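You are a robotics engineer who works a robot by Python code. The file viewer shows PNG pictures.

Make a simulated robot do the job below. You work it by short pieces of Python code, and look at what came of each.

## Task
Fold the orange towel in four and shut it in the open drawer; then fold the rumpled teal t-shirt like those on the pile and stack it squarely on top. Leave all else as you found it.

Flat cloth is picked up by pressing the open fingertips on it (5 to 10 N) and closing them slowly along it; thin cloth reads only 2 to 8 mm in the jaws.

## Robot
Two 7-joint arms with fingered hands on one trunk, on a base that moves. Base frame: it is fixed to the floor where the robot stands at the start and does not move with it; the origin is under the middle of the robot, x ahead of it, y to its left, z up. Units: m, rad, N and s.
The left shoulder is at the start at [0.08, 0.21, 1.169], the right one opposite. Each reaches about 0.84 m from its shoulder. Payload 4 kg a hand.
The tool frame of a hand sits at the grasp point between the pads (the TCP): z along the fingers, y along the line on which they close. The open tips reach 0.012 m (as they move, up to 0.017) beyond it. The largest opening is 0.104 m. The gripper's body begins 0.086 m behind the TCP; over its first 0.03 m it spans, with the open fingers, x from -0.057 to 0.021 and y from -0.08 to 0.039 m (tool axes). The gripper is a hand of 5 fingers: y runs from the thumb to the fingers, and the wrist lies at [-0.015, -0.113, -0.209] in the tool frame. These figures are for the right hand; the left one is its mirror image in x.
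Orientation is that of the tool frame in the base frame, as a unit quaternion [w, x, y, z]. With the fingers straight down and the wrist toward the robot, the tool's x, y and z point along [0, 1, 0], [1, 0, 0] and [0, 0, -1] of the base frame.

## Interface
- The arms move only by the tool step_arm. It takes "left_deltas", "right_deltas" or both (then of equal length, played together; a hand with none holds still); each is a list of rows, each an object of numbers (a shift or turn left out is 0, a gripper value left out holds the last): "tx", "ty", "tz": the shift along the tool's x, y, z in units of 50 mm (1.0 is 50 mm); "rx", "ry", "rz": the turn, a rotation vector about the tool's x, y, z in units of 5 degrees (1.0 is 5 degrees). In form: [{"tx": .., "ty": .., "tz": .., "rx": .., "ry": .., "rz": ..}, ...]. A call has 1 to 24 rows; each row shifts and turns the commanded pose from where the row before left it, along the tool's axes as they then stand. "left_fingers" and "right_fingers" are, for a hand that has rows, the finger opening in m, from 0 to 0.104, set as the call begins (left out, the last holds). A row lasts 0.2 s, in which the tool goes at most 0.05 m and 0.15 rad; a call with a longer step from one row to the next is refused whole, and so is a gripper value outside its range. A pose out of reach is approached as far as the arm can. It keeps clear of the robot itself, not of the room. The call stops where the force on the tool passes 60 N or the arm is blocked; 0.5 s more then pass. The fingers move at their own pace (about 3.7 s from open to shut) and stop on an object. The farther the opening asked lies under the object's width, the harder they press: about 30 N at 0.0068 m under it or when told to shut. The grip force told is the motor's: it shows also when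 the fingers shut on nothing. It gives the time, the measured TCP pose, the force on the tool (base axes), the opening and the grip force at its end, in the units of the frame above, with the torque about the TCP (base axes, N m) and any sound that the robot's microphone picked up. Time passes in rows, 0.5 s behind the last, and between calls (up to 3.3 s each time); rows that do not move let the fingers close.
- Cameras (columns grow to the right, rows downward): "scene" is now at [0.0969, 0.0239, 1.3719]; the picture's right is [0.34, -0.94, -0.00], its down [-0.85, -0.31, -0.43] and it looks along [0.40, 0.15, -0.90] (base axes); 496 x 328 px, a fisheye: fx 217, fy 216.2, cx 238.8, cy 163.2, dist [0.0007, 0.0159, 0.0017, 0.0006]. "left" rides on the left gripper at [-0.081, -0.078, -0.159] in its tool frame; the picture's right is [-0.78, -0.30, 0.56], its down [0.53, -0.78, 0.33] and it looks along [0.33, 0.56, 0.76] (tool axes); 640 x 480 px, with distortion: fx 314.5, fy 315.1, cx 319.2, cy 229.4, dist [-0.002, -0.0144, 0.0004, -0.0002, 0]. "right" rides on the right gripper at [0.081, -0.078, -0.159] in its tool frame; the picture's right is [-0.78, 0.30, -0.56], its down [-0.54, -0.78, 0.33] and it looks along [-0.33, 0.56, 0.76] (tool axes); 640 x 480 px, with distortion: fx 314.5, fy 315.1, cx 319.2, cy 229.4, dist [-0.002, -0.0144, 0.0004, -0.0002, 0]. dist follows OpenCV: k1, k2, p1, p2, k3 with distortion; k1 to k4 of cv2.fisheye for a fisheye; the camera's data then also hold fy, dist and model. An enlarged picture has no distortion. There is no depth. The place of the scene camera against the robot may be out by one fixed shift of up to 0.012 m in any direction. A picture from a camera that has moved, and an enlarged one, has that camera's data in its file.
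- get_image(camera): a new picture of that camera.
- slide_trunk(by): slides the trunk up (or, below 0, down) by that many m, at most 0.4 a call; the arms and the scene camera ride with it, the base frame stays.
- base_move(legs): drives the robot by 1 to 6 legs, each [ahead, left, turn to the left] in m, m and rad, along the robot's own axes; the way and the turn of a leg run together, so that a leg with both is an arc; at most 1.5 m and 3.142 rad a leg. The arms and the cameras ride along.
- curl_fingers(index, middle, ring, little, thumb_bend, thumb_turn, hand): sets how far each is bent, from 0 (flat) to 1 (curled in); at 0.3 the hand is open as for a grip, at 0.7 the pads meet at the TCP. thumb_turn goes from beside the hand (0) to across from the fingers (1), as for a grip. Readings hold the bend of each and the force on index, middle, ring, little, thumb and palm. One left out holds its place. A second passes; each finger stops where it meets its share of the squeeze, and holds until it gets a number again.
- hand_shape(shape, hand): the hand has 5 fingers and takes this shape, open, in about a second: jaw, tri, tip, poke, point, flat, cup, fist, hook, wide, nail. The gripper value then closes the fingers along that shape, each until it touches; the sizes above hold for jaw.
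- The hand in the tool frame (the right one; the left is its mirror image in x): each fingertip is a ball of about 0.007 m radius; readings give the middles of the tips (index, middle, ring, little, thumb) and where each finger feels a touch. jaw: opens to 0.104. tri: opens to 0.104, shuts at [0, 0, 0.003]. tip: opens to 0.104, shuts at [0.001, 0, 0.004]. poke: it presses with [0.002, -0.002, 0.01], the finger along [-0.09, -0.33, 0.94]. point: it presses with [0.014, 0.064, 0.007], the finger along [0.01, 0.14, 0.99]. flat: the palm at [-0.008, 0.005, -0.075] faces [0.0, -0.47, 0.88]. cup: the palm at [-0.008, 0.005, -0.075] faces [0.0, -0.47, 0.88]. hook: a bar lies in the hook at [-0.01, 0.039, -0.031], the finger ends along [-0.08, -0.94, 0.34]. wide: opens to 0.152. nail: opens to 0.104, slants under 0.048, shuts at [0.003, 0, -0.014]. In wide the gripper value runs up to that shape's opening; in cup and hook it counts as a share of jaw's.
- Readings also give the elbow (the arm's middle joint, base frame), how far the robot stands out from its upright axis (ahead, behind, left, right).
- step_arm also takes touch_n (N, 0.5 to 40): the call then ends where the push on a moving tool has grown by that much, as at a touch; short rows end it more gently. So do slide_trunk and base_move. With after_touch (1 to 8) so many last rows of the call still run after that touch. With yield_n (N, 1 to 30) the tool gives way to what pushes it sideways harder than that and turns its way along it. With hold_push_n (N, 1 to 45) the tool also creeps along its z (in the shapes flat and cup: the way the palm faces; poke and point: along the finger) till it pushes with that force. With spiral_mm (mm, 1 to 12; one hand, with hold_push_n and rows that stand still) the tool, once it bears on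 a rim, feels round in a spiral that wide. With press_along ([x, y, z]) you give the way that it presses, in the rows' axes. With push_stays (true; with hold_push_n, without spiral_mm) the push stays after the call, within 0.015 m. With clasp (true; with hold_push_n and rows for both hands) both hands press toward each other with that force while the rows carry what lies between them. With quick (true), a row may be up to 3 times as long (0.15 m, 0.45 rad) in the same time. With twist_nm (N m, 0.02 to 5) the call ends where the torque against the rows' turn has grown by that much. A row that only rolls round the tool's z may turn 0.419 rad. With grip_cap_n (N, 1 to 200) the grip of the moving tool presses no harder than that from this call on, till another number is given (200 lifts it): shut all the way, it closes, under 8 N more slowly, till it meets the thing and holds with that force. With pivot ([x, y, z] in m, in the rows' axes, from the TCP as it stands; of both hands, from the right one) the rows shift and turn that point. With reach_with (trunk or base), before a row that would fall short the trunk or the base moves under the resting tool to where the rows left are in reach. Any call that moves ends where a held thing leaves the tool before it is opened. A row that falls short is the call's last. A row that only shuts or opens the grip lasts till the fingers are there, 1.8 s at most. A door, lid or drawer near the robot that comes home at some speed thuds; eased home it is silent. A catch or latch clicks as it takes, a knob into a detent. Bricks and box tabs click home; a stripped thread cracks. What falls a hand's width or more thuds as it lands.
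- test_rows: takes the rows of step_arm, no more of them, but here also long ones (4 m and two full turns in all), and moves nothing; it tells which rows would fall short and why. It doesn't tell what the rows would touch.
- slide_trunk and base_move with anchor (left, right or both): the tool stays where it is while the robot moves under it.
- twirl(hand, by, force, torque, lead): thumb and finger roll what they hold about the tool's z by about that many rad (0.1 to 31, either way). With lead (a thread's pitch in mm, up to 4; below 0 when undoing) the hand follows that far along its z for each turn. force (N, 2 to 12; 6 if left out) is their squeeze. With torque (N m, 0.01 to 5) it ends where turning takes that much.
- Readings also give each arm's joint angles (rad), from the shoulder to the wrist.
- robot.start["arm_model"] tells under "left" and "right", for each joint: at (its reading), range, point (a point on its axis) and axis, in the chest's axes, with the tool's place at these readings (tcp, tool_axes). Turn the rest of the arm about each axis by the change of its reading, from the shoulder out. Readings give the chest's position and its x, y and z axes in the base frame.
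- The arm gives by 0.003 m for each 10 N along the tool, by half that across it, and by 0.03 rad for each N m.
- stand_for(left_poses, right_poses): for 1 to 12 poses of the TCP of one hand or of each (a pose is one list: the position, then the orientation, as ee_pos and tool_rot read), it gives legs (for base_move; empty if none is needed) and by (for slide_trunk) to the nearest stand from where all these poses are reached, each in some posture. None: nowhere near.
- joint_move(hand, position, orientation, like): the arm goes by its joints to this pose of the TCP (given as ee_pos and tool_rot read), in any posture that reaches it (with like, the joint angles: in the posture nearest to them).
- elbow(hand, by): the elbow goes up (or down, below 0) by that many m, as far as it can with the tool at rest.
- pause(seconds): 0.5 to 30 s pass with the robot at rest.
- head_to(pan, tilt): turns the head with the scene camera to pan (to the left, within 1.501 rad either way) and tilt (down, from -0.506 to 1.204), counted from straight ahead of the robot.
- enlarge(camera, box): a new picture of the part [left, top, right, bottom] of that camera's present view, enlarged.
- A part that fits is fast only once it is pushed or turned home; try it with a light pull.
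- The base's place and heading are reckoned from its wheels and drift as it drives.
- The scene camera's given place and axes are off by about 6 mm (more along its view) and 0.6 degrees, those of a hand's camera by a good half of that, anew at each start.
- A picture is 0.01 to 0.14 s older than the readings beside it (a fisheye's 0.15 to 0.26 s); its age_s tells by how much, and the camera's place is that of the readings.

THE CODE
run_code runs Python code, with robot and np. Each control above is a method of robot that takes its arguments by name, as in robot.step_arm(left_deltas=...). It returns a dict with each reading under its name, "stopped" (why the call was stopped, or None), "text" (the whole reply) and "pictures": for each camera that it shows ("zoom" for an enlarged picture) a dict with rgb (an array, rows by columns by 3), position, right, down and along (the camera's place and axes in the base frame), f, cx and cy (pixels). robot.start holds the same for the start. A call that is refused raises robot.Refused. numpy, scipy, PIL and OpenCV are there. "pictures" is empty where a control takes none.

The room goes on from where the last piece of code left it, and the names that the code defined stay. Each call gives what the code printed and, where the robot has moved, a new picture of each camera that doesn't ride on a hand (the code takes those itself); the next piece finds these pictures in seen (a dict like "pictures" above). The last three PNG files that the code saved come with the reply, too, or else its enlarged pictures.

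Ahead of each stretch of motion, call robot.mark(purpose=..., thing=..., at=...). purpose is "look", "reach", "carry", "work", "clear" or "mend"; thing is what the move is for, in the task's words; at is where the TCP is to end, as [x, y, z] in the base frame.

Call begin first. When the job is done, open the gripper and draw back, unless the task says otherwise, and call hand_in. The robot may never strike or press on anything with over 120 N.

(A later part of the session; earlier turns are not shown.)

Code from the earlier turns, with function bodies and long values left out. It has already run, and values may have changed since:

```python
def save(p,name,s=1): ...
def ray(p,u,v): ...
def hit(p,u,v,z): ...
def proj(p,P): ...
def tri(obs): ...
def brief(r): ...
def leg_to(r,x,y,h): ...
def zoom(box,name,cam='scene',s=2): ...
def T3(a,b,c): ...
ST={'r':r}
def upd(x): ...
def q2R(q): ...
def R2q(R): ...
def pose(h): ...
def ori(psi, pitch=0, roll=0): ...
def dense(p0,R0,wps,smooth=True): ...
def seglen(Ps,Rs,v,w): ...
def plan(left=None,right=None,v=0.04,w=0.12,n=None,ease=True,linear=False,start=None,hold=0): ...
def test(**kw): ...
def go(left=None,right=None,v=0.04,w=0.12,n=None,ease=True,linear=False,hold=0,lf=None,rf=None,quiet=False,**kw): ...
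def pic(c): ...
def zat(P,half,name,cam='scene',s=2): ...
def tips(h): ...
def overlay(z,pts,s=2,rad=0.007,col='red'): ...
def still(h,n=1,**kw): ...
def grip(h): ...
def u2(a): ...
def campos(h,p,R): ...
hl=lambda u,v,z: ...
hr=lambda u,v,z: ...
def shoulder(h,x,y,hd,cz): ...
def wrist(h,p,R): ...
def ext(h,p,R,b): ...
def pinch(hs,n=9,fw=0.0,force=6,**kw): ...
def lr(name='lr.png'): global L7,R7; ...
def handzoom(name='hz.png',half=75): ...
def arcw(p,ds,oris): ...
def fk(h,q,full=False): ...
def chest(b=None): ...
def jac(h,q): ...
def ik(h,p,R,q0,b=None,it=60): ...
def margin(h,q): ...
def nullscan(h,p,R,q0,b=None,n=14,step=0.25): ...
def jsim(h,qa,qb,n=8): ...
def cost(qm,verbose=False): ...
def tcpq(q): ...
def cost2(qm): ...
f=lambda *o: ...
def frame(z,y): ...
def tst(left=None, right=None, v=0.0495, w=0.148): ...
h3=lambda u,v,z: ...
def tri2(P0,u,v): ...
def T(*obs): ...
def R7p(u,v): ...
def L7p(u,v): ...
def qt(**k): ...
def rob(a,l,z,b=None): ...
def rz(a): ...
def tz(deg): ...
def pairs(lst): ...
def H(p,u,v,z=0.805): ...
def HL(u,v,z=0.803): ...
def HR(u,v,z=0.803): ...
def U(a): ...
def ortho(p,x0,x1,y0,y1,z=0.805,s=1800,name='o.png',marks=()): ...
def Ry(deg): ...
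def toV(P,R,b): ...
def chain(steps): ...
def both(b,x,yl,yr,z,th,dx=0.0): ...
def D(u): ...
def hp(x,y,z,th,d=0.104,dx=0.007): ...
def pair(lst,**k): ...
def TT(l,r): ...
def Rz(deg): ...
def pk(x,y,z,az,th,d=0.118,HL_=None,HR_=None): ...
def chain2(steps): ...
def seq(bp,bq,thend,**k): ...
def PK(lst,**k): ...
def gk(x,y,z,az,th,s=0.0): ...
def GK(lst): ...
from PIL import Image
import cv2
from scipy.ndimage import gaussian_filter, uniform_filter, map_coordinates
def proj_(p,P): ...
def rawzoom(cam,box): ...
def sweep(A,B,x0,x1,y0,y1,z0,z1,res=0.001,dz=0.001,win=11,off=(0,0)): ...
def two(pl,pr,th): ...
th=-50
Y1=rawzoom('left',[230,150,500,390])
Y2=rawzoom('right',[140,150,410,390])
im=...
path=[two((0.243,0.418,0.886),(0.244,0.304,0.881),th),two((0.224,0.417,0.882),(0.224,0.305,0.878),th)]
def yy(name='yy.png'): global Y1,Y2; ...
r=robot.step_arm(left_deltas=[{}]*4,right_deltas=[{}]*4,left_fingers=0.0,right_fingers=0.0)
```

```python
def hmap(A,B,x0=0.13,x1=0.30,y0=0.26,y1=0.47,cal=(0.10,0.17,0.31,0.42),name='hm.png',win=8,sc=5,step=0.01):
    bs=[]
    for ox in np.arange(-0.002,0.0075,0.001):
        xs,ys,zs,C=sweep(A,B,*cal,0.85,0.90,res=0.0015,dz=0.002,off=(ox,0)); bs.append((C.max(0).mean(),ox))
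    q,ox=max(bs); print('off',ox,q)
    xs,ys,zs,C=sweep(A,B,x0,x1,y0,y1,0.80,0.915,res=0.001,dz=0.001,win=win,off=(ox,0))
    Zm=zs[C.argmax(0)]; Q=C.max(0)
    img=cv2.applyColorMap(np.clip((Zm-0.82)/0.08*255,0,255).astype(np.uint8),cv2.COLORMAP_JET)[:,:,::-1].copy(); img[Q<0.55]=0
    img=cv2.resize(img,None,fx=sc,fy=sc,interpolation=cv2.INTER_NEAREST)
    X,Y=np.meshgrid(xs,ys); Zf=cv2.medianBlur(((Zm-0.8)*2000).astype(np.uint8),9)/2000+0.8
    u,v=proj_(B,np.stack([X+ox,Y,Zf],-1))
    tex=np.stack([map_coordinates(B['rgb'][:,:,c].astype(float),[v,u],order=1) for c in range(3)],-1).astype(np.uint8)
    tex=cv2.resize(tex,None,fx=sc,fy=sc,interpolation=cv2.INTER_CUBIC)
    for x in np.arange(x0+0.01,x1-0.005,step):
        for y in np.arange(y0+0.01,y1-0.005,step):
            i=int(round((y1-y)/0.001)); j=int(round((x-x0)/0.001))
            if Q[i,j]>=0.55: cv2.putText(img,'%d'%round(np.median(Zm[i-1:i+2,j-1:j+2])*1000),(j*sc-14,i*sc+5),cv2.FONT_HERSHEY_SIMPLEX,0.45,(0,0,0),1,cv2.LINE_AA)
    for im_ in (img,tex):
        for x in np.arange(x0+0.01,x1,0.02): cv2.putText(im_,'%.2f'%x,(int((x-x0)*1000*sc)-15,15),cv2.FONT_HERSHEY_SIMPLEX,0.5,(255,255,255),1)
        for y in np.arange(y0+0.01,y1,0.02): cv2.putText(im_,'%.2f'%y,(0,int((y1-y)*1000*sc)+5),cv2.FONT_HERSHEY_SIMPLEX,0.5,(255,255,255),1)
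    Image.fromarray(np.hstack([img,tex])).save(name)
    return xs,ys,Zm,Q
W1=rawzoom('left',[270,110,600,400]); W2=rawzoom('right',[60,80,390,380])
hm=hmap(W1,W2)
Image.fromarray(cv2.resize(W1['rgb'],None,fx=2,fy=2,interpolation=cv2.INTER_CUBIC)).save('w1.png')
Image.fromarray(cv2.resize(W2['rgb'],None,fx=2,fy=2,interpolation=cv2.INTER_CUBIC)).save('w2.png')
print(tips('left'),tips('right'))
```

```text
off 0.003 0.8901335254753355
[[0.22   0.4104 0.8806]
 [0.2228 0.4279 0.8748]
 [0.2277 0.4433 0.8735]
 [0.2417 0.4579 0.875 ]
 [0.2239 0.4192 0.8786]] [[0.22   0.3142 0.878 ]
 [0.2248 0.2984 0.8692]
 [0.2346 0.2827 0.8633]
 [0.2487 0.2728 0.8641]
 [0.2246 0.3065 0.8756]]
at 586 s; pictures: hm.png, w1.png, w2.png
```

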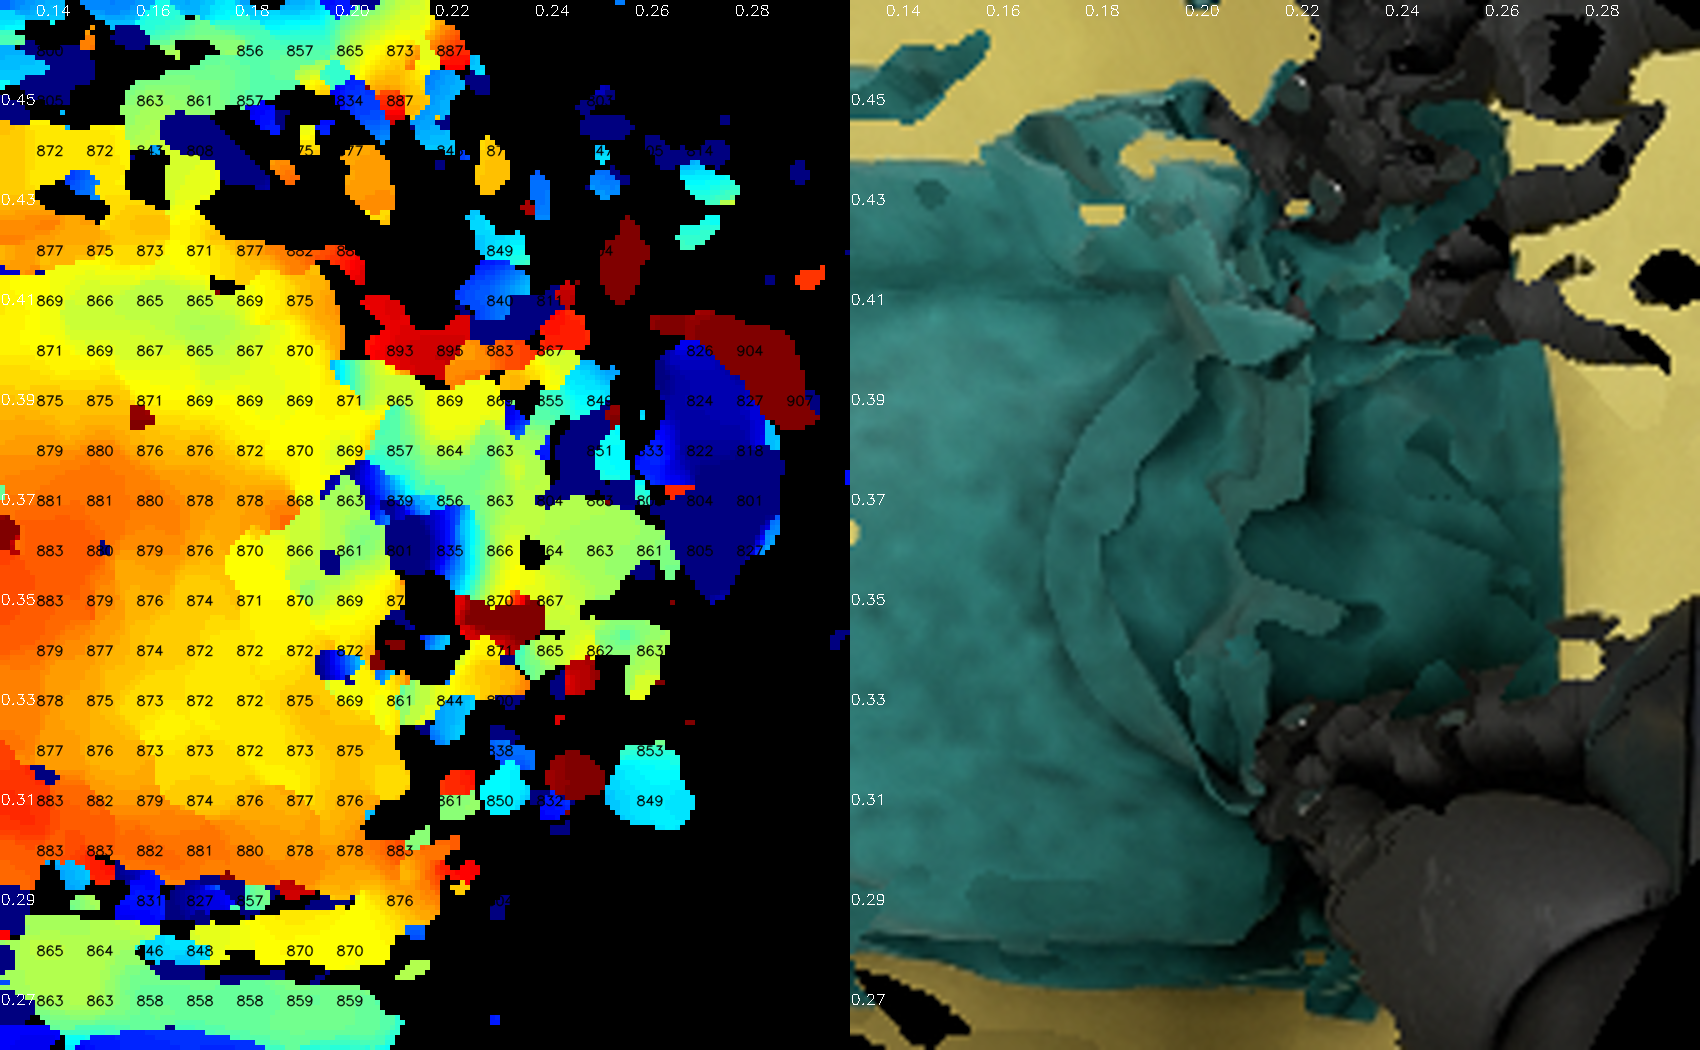

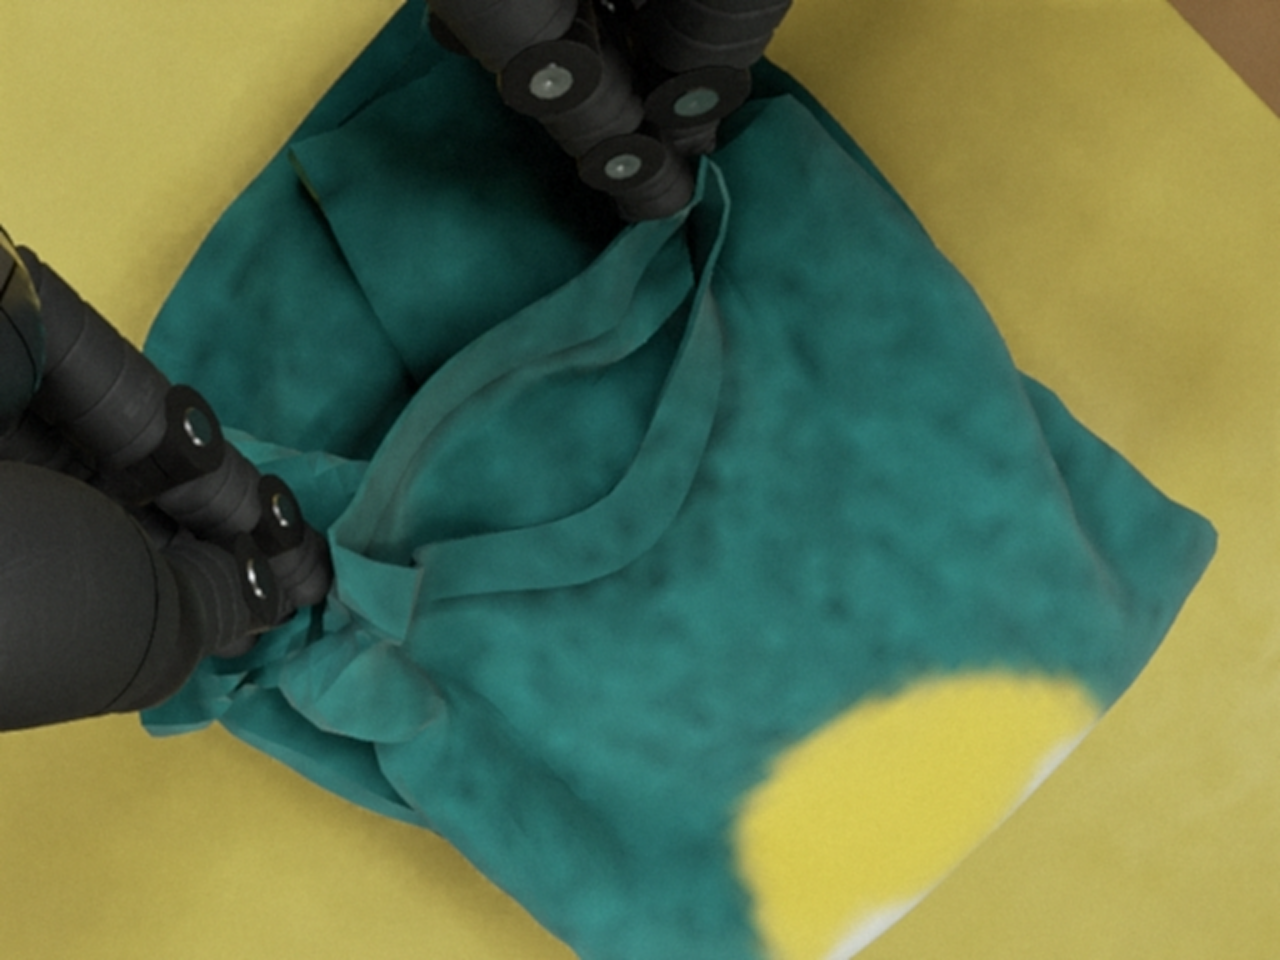

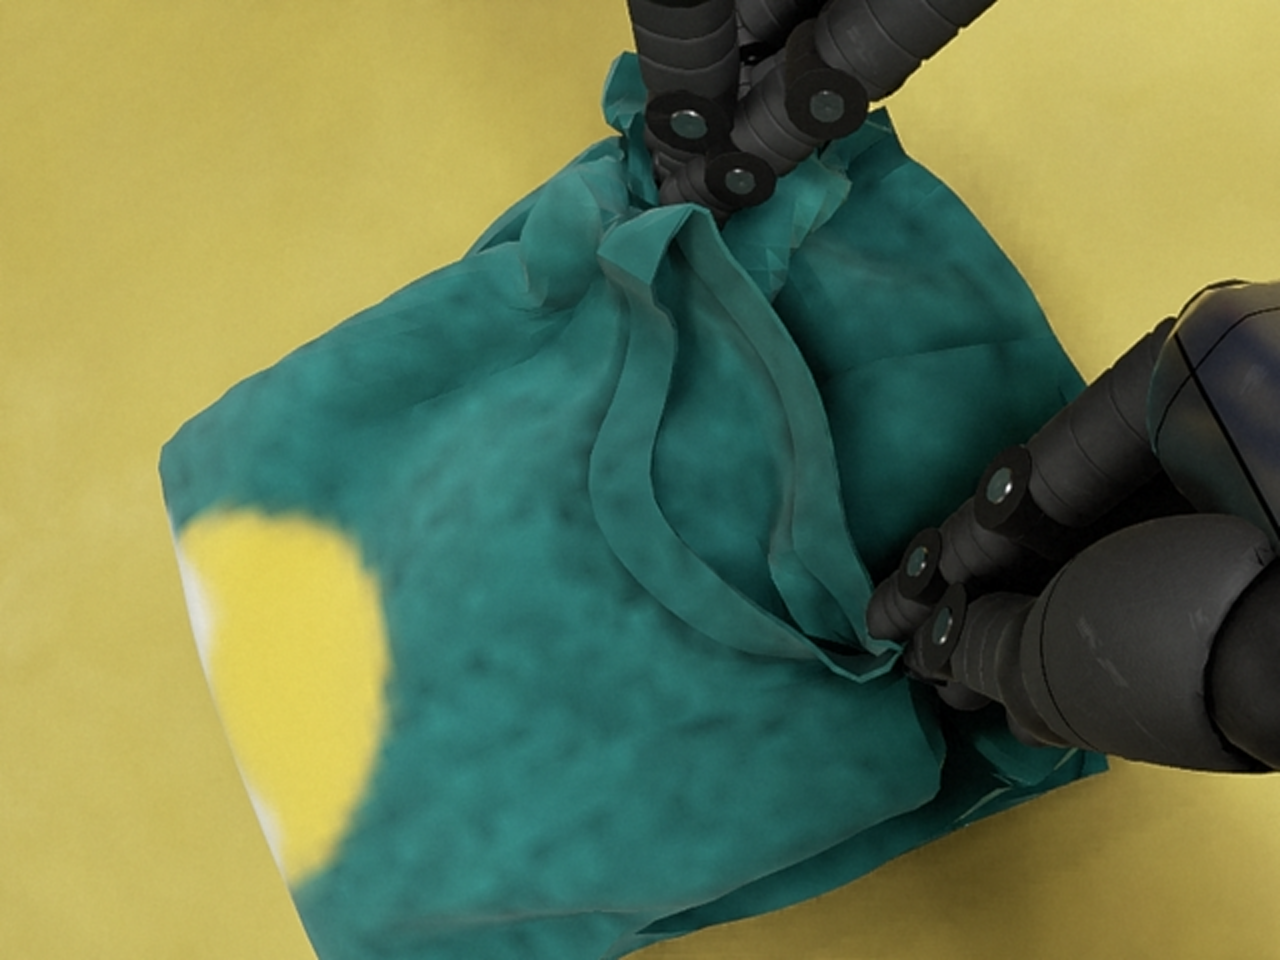

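```python
for th2 in [0,-8,-15]:
    path=[two((0.229,0.417,0.903),(0.229,0.305,0.900),-42),two((0.218,0.417,0.916),(0.220,0.305,0.915),-25),two((0.204,0.417,0.908),(0.206,0.305,0.908),th2),two((0.204,0.417,0.877),(0.206,0.305,0.877),th2),two((0.23,0.417,0.89),(0.23,0.305,0.89),-35),two((0.26,0.417,0.88),(0.26,0.305,0.88),-58)]
    t=test(left=[p[0] for p in path],right=[p[1] for p in path])
    (pl,Rl),(pr,Rr)=path[3]
    g=0.026
    print(' cams',np.linalg.norm(pl+Rl@np.array([-0.081,-0.078,-0.159])-pr-Rr@np.array([0.081,-0.078,-0.159])))
    print(pl+(Rl@np.array([[-0.0055,g,0.0041],[0.0112,g,0.004],[0.0273,g,-0.0002],[0.043,g,-0.0119],[-0.001,-g,0.0029]]).T).T)
    print(pr+(Rr@np.array([[0.0055,g,0.0041],[-0.0112,g,0.004],[-0.0273,g,-0.0002],[-0.043,g,-0.0119],[0.001,-g,0.0029]]).T).T)
```

```text
18 rows: every row is in reach
left fingertips at the last pose, as now bent (base frame): [[0.256, 0.41, 0.879], [0.257, 0.427, 0.874], [0.262, 0.442, 0.87], [0.276, 0.457, 0.87], [0.259, 0.418, 0.876]]
right fingertips at the last pose, as now bent (base frame): [[0.255, 0.314, 0.879], [0.259, 0.298, 0.87], [0.268, 0.283, 0.863], [0.282, 0.272, 0.861], [0.26, 0.306, 0.876]]
 cams 0.07647148162023555
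[[0.2265 0.4027 0.8735]
 [0.2322 0.4184 0.8725]
 [0.2378 0.4337 0.8756]
 [0.2433 0.4492 0.8862]
 [0.1792 0.4247 0.8739]]
[[0.2224 0.3262 0.8748]
 [0.2331 0.3134 0.8738]
 [0.2435 0.3007 0.8769]
 [0.2535 0.2877 0.8875]
 [0.1854 0.2894 0.8726]]
16 rows: every row is in reach
left fingertips at the last pose, as now bent (base frame): [[0.256, 0.41, 0.879], [0.257, 0.427, 0.874], [0.262, 0.442, 0.87], [0.276, 0.457, 0.87], [0.259, 0.418, 0.876]]
right fingertips at the last pose, as now bent (base frame): [[0.255, 0.314, 0.879], [0.259, 0.298, 0.87], [0.268, 0.283, 0.863], [0.282, 0.272, 0.861], [0.26, 0.306, 0.876]]
 cams 0.07645960416108785
[[0.2258 0.4027 0.8704]
 [0.2313 0.4184 0.8686]
 [0.2372 0.4337 0.8709]
 [0.2442 0.4492 0.8806]
 [0.179  0.4247 0.8774]]
[[0.222  0.3262 0.8726]
 [0.2324 0.3134 0.8701]
 [0.2431 0.3007 0.8717]
 [0.2545 0.2877 0.8808]
 [0.185  0.2894 0.8756]]
14 rows: every row is in reach
left fingertips at the last pose, as now bent (base frame): [[0.256, 0.41, 0.879], [0.258, 0.427, 0.874], [0.262, 0.442, 0.871], [0.276, 0.457, 0.87], [0.259, 0.418, 0.877]]
right fingertips at the last pose, as now bent (base frame): [[0.255, 0.314, 0.879], [0.259, 0.297, 0.87], [0.268, 0.283, 0.863], [0.282, 0.272, 0.861], [0.26, 0.306, 0.876]]
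 cams 0.07645502642313229
[[0.2248 0.4027 0.8678]
 [0.2301 0.4184 0.8654]
 [0.2362 0.4337 0.8669]
 [0.2443 0.4492 0.8757]
 [0.1792 0.4247 0.8804]]
[[0.2213 0.3262 0.8706]
 [0.2314 0.3134 0.8669]
 [0.2422 0.3007 0.8672]
 [0.2546 0.2877 0.8749]
 [0.185  0.2894 0.8781]]
at 586 s; pictures: scene
```

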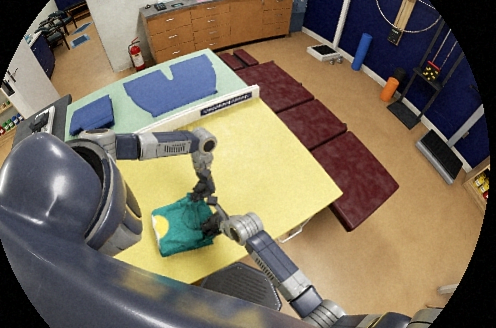

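```python
robot.mark(purpose='mend',thing='teal t-shirt',at=[0.205,0.361,0.876])
th2=-3
path=[two((0.230,0.417,0.903),(0.230,0.305,0.901),-44),two((0.222,0.417,0.916),(0.223,0.305,0.916),-25),two((0.207,0.417,0.912),(0.209,0.305,0.912),th2)]
r=go(left=[p[0] for p in path],right=[p[1] for p in path],v=0.015,w=0.11,lf=0.040,rf=0.040)
lr()
W1=rawzoom('left',[230,110,560,400]); W2=rawzoom('right',[80,100,410,390])
Image.fromarray(np.hstack([cv2.resize(W1['rgb'],None,fx=1.5,fy=1.5,interpolation=cv2.INTER_CUBIC),cv2.resize(W2['rgb'],None,fx=1.5,fy=1.5,interpolation=cv2.INTER_CUBIC)])).save('yy.png')
Zs=zat([0.2,0.365,0.87],40,'z_pile.png')
print(tips('left'),tips('right'))
```

```text
{'t': 588.1, 'stopped': None, 'left_ee_pos': [0.207, 0.4174, 0.912], 'left_ft_force': [-0.5, 0.1, 0.4], 'left_opening': 0.0375, 'right_ee_pos': [0.209, 0.3052, 0.912], 'right_ft_force': [-0.5, -1.0, -0.5], 'right_opening': 0.0398, 'robot x, y, heading': [0.1951, -0.0157, 0.704]}
  > left joints allow a turn about the tool's z of: [2.793, -0.524]
  > right joints allow a turn about the tool's z of: [1.396, -3.665]
left err [0.     0.0004 0.    ] roterr 0.4 rows 10
right err [0.     0.0002 0.    ] roterr 0.3 rows 10
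[[0.2296 0.402  0.9065]
 [0.2354 0.4179 0.906 ]
 [0.241  0.4346 0.9082]
 [0.2493 0.4476 0.9192]
 [0.1803 0.4265 0.9099]] [[0.2254 0.328  0.9087]
 [0.2372 0.3148 0.9073]
 [0.2477 0.3026 0.9101]
 [0.2589 0.2896 0.9209]
 [0.1867 0.2881 0.9092]]
at 588 s; pictures: scene, lr.png, yy.png, z_pile.png
```

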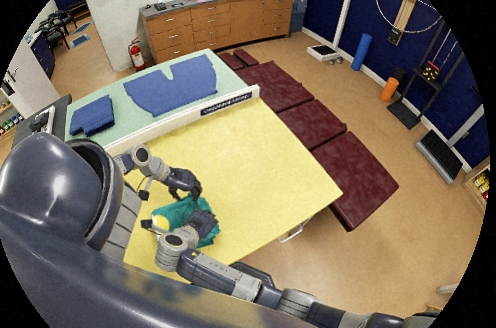

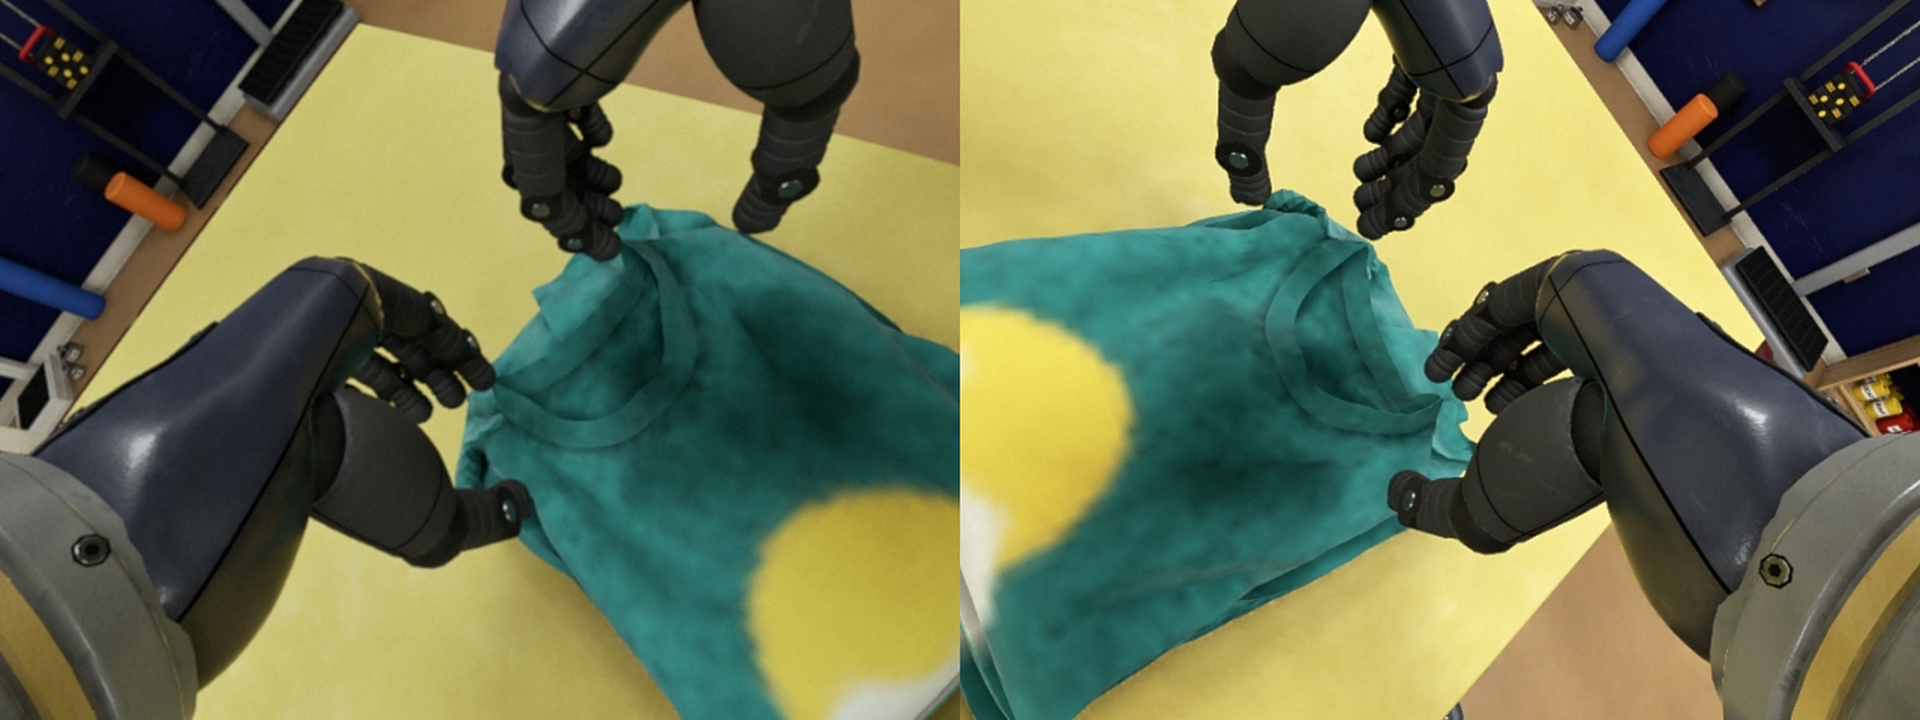

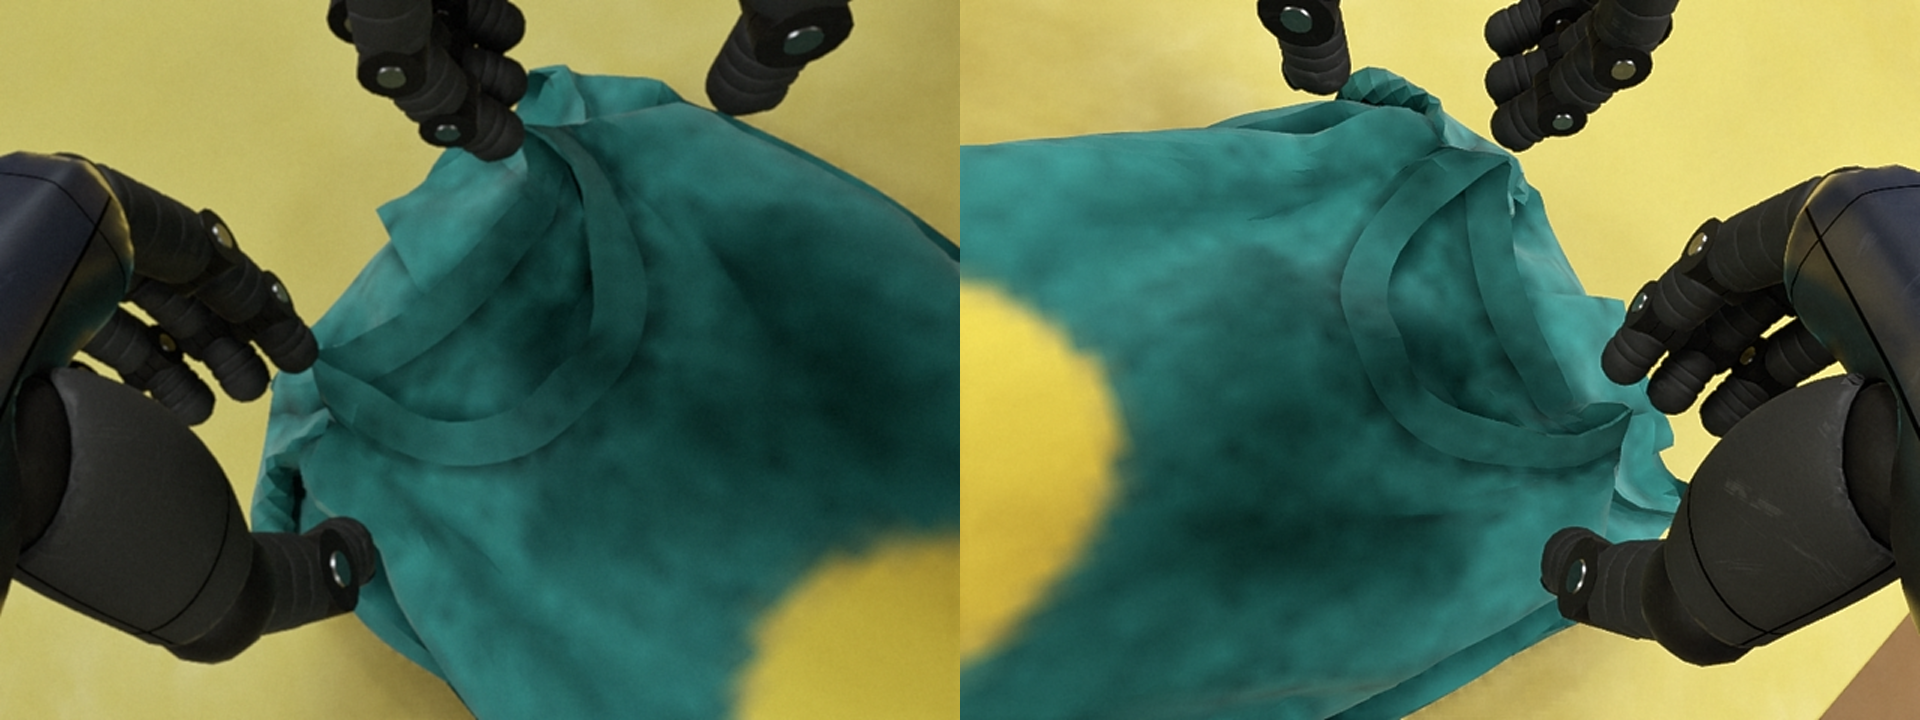

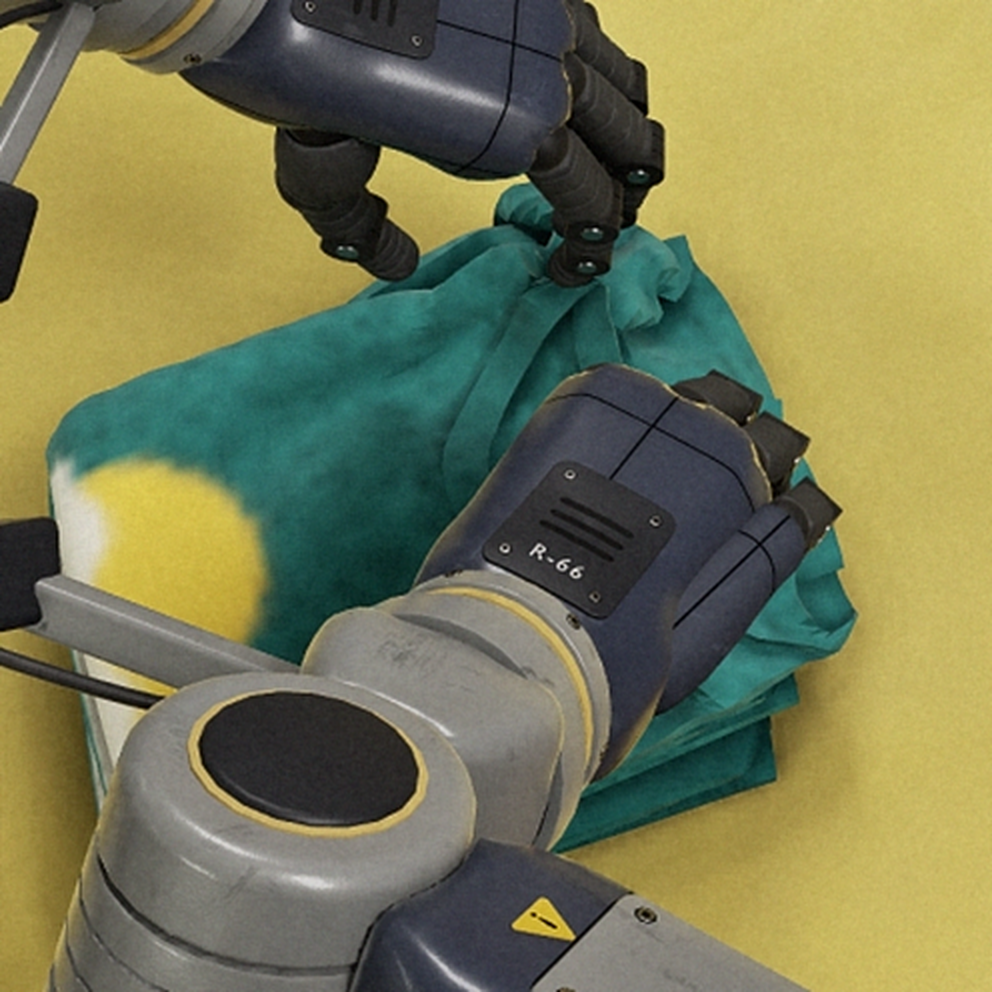

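```python
hm=hmap(W1,W2,cal=(0.13,0.19,0.32,0.41))
A=dict(W1);B=dict(W2)
for k,a,b in [('farcollar',(318,352),(1512-960,157)),('nearcollar',(527,124),(1632-960,406)),('neckbottom',(585,400),(1372-960,372))]:
    print(k,T((A,a[0]/1.5*2,a[1]/1.5*2),(B,b[0]/1.5*2,b[1]/1.5*2)))
```

```text
off 0.002 0.8572021483697214
farcollar (array([0.2311, 0.4007, 0.8967]), [0.0014, 0.0014])
nearcollar (array([0.2274, 0.3176, 0.8998]), [0.001, 0.001])
neckbottom (array([0.1796, 0.3615, 0.8573]), [0.0013, 0.0013])
at 588 s; pictures: hm.png
```

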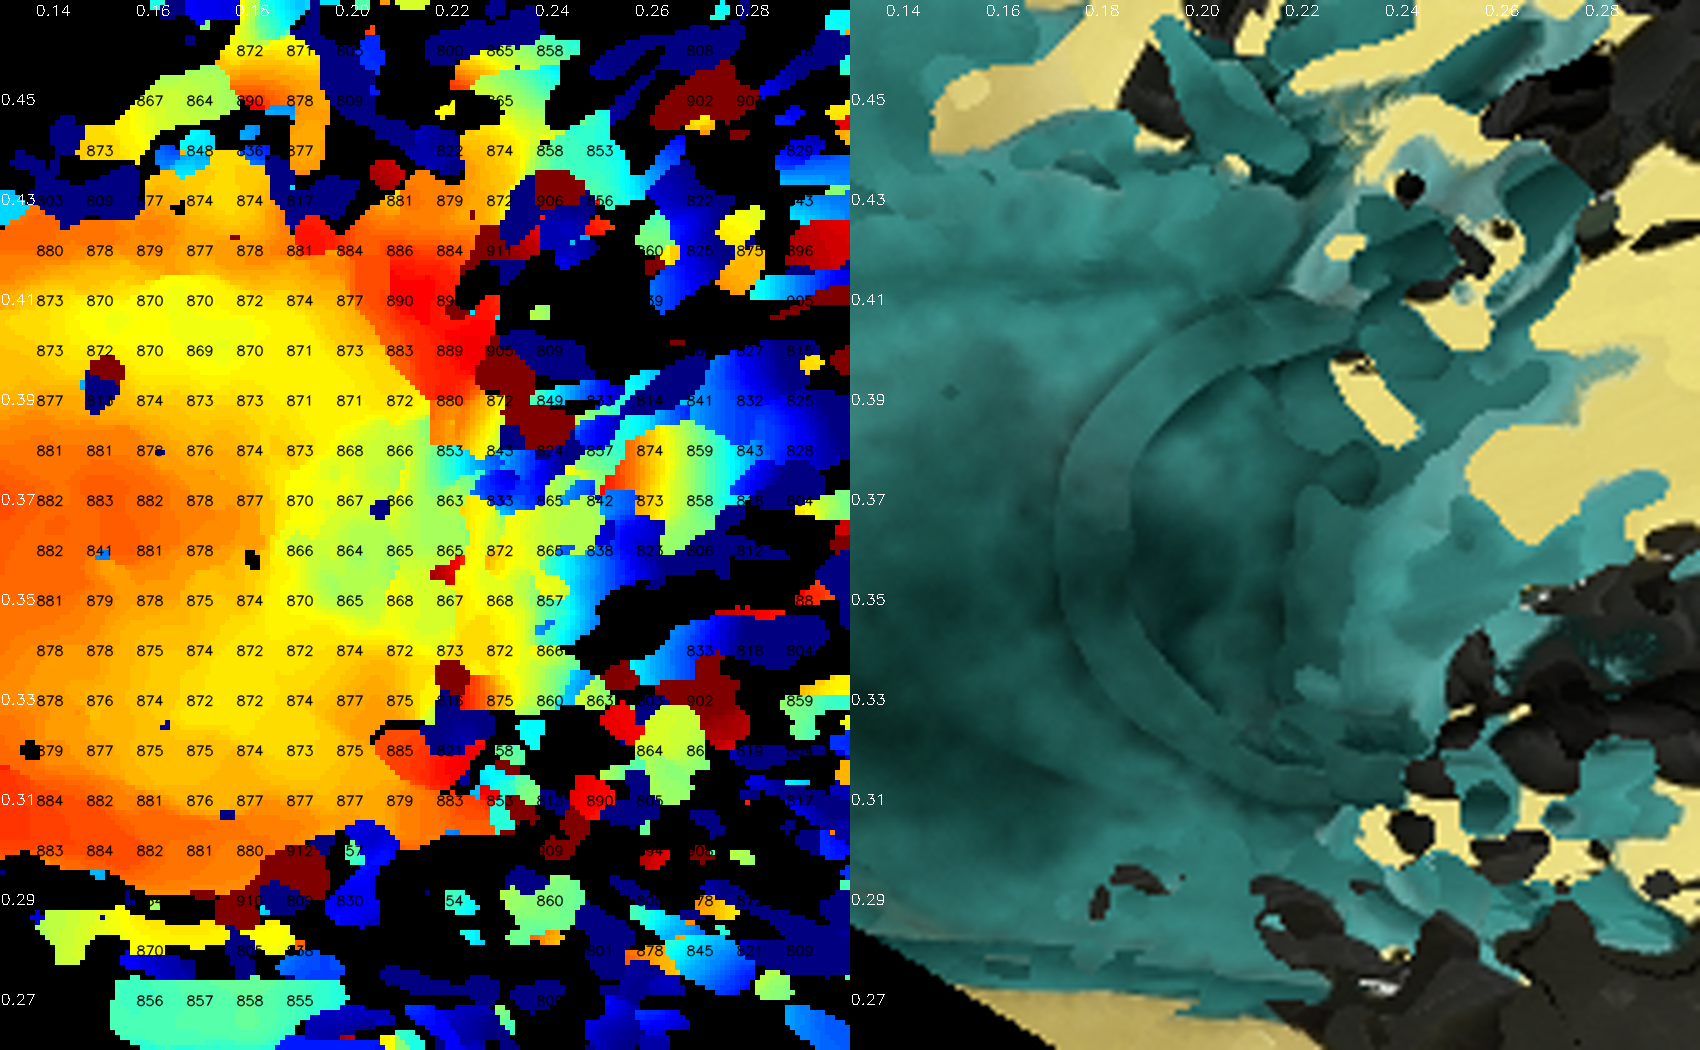

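```python
path=[two((0.218,0.417,0.905),(0.218,0.305,0.905),th2),two((0.219,0.417,0.878),(0.219,0.305,0.876),th2)]
r=go(left=[p[0] for p in path],right=[p[1] for p in path],v=0.010)
def ww(name='yy.png'):
    global W1,W2
    W1=rawzoom('left',[230,110,560,400]); W2=rawzoom('right',[80,100,410,390])
    Image.fromarray(np.hstack([cv2.resize(W1['rgb'],None,fx=1.5,fy=1.5,interpolation=cv2.INTER_CUBIC),cv2.resize(W2['rgb'],None,fx=1.5,fy=1.5,interpolation=cv2.INTER_CUBIC)])).save(name)
ww()
Zs=zat([0.2,0.365,0.87],40,'z_pile.png')
print(ST['r']['left_finger forces'],ST['r']['right_finger forces'])
```

```text
{'t': 589.8, 'stopped': None, 'left_ee_pos': [0.2182, 0.4166, 0.8777], 'left_ft_force': [-1.6, 0.5, 0.8], 'left_opening': 0.0375, 'right_ee_pos': [0.2189, 0.3047, 0.876], 'right_ft_force': [-0.8, -1.4, -0.8], 'right_opening': 0.0398, 'robot x, y, heading': [0.1951, -0.0157, 0.704]}
  > left joints allow a turn about the tool's z of: [2.793, -0.524]
  > right joints allow a turn about the tool's z of: [1.222, -3.491]
left err [-0.0008 -0.0004 -0.0003] roterr 0.3 rows 6
right err [-0.0001 -0.0003  0.    ] roterr 0.2 rows 6
[0.1, 0.0, 0.0, 0.0, 0.1, 0.0] [0.1, 0.0, 0.0, 0.0, 0.1, 0.0]
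at 590 s; pictures: scene, yy.png, z_pile.png
```

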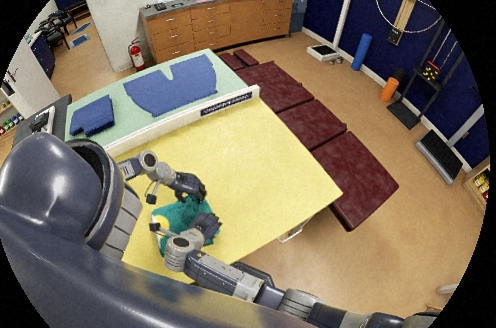

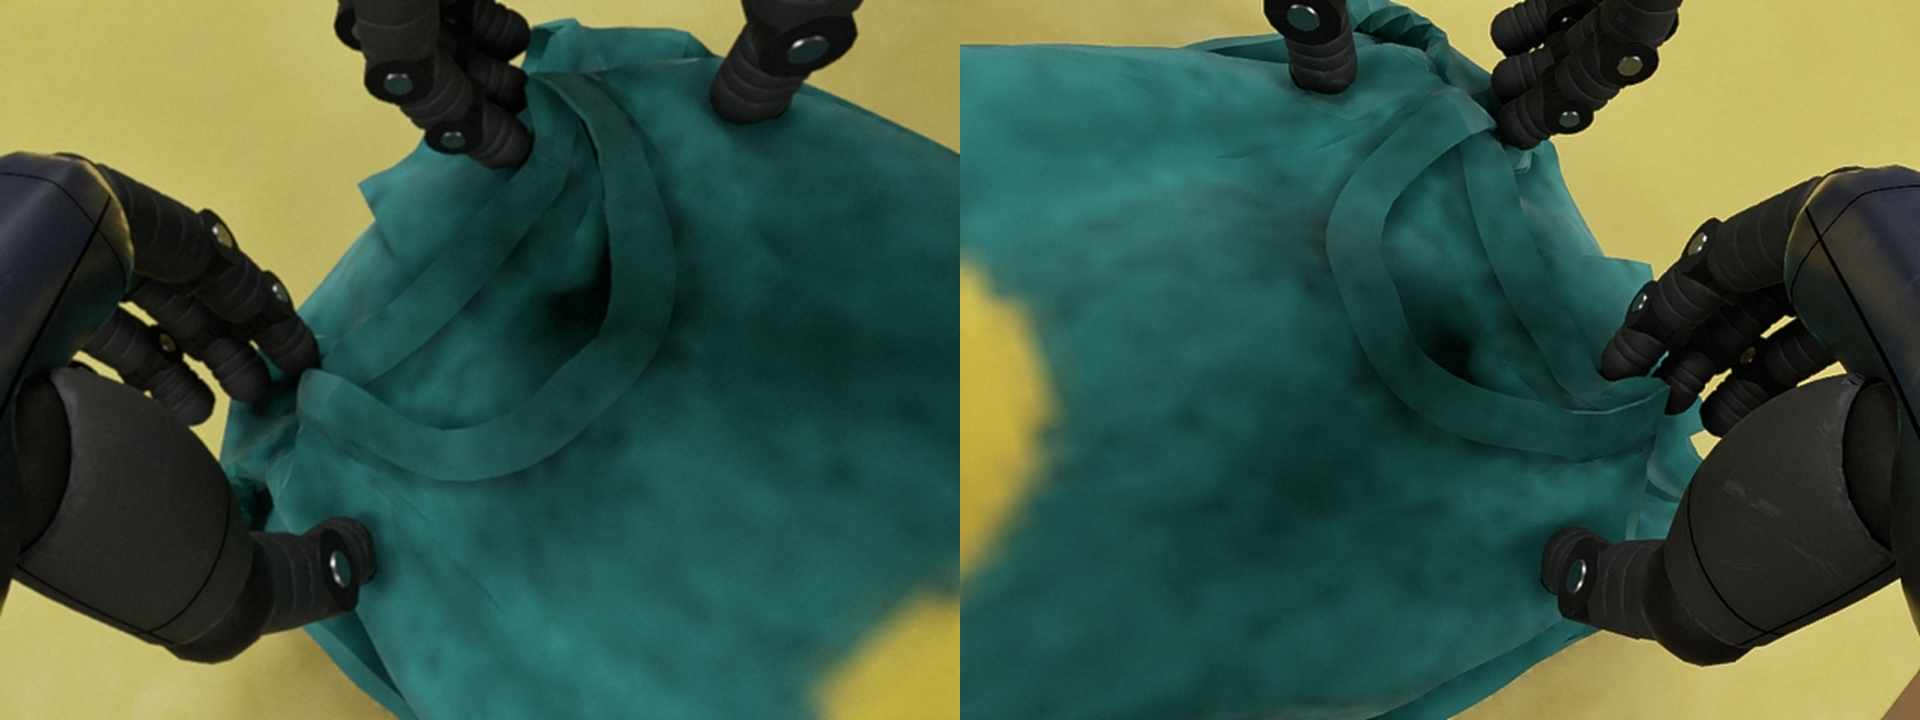

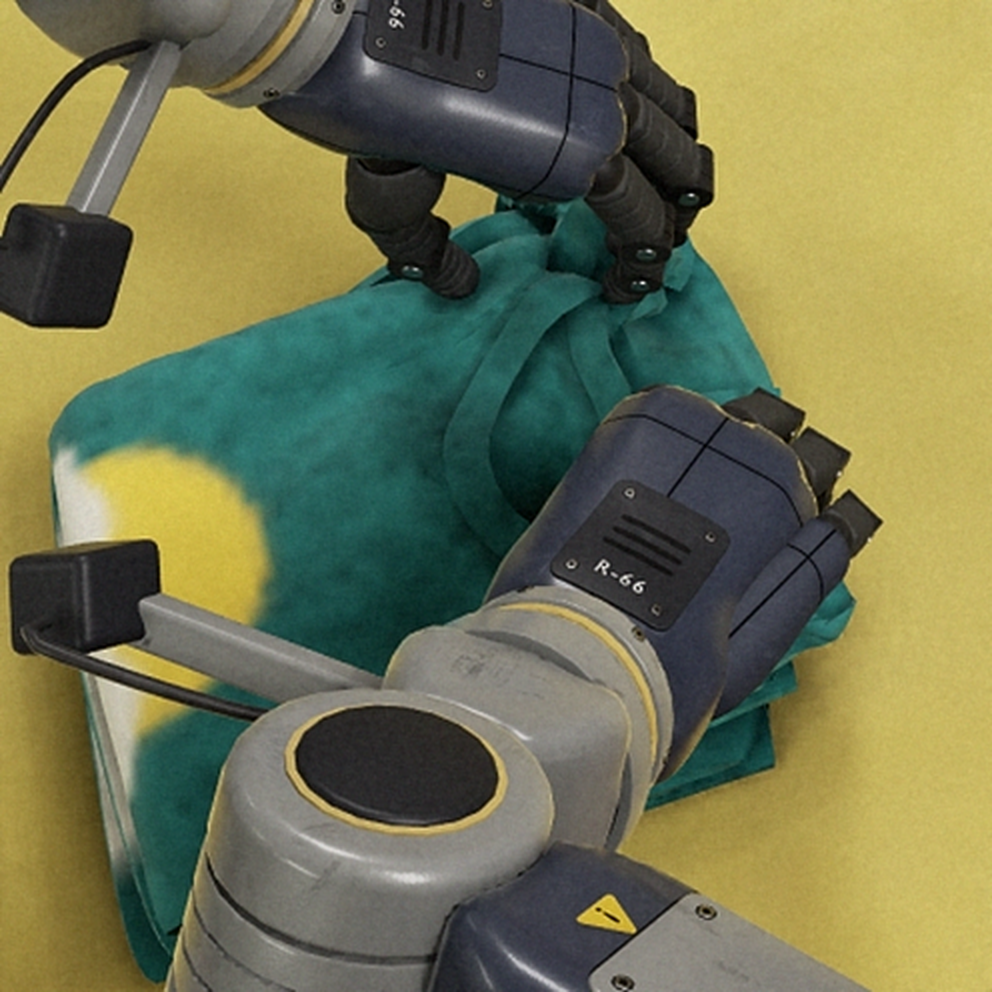

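```python
r=robot.step_arm(left_deltas=[{}]*4,right_deltas=[{}]*4,left_fingers=0.0,right_fingers=0.0); upd(r); brief(r)
ww()
Zs=zat([0.2,0.365,0.87],40,'z_pile.png')
print(ST['r']['left_finger forces'],ST['r']['right_finger forces'],r['left_opening'],r['right_opening'])
```

```text
{'t': 593.4, 'stopped': None, 'left_ee_pos': [0.2183, 0.4166, 0.878], 'left_ft_force': [-2.1, 0.1, 1.0], 'left_opening': 0.0, 'right_ee_pos': [0.2189, 0.3048, 0.8761], 'right_ft_force': [-0.8, -1.5, -1.0], 'right_opening': 0.0, 'robot x, y, heading': [0.1951, -0.0157, 0.704]}
  > left joints allow a turn about the tool's z of: [2.793, -0.524]
  > right joints allow a turn about the tool's z of: [1.222, -3.491]
[0.1, 0.1, 0.0, 0.0, 0.0, 0.0] [0.1, 0.0, 0.1, 0.1, 0.0, 0.0] 0.0 0.0
at 596 s; pictures: scene, yy.png, z_pile.png
```

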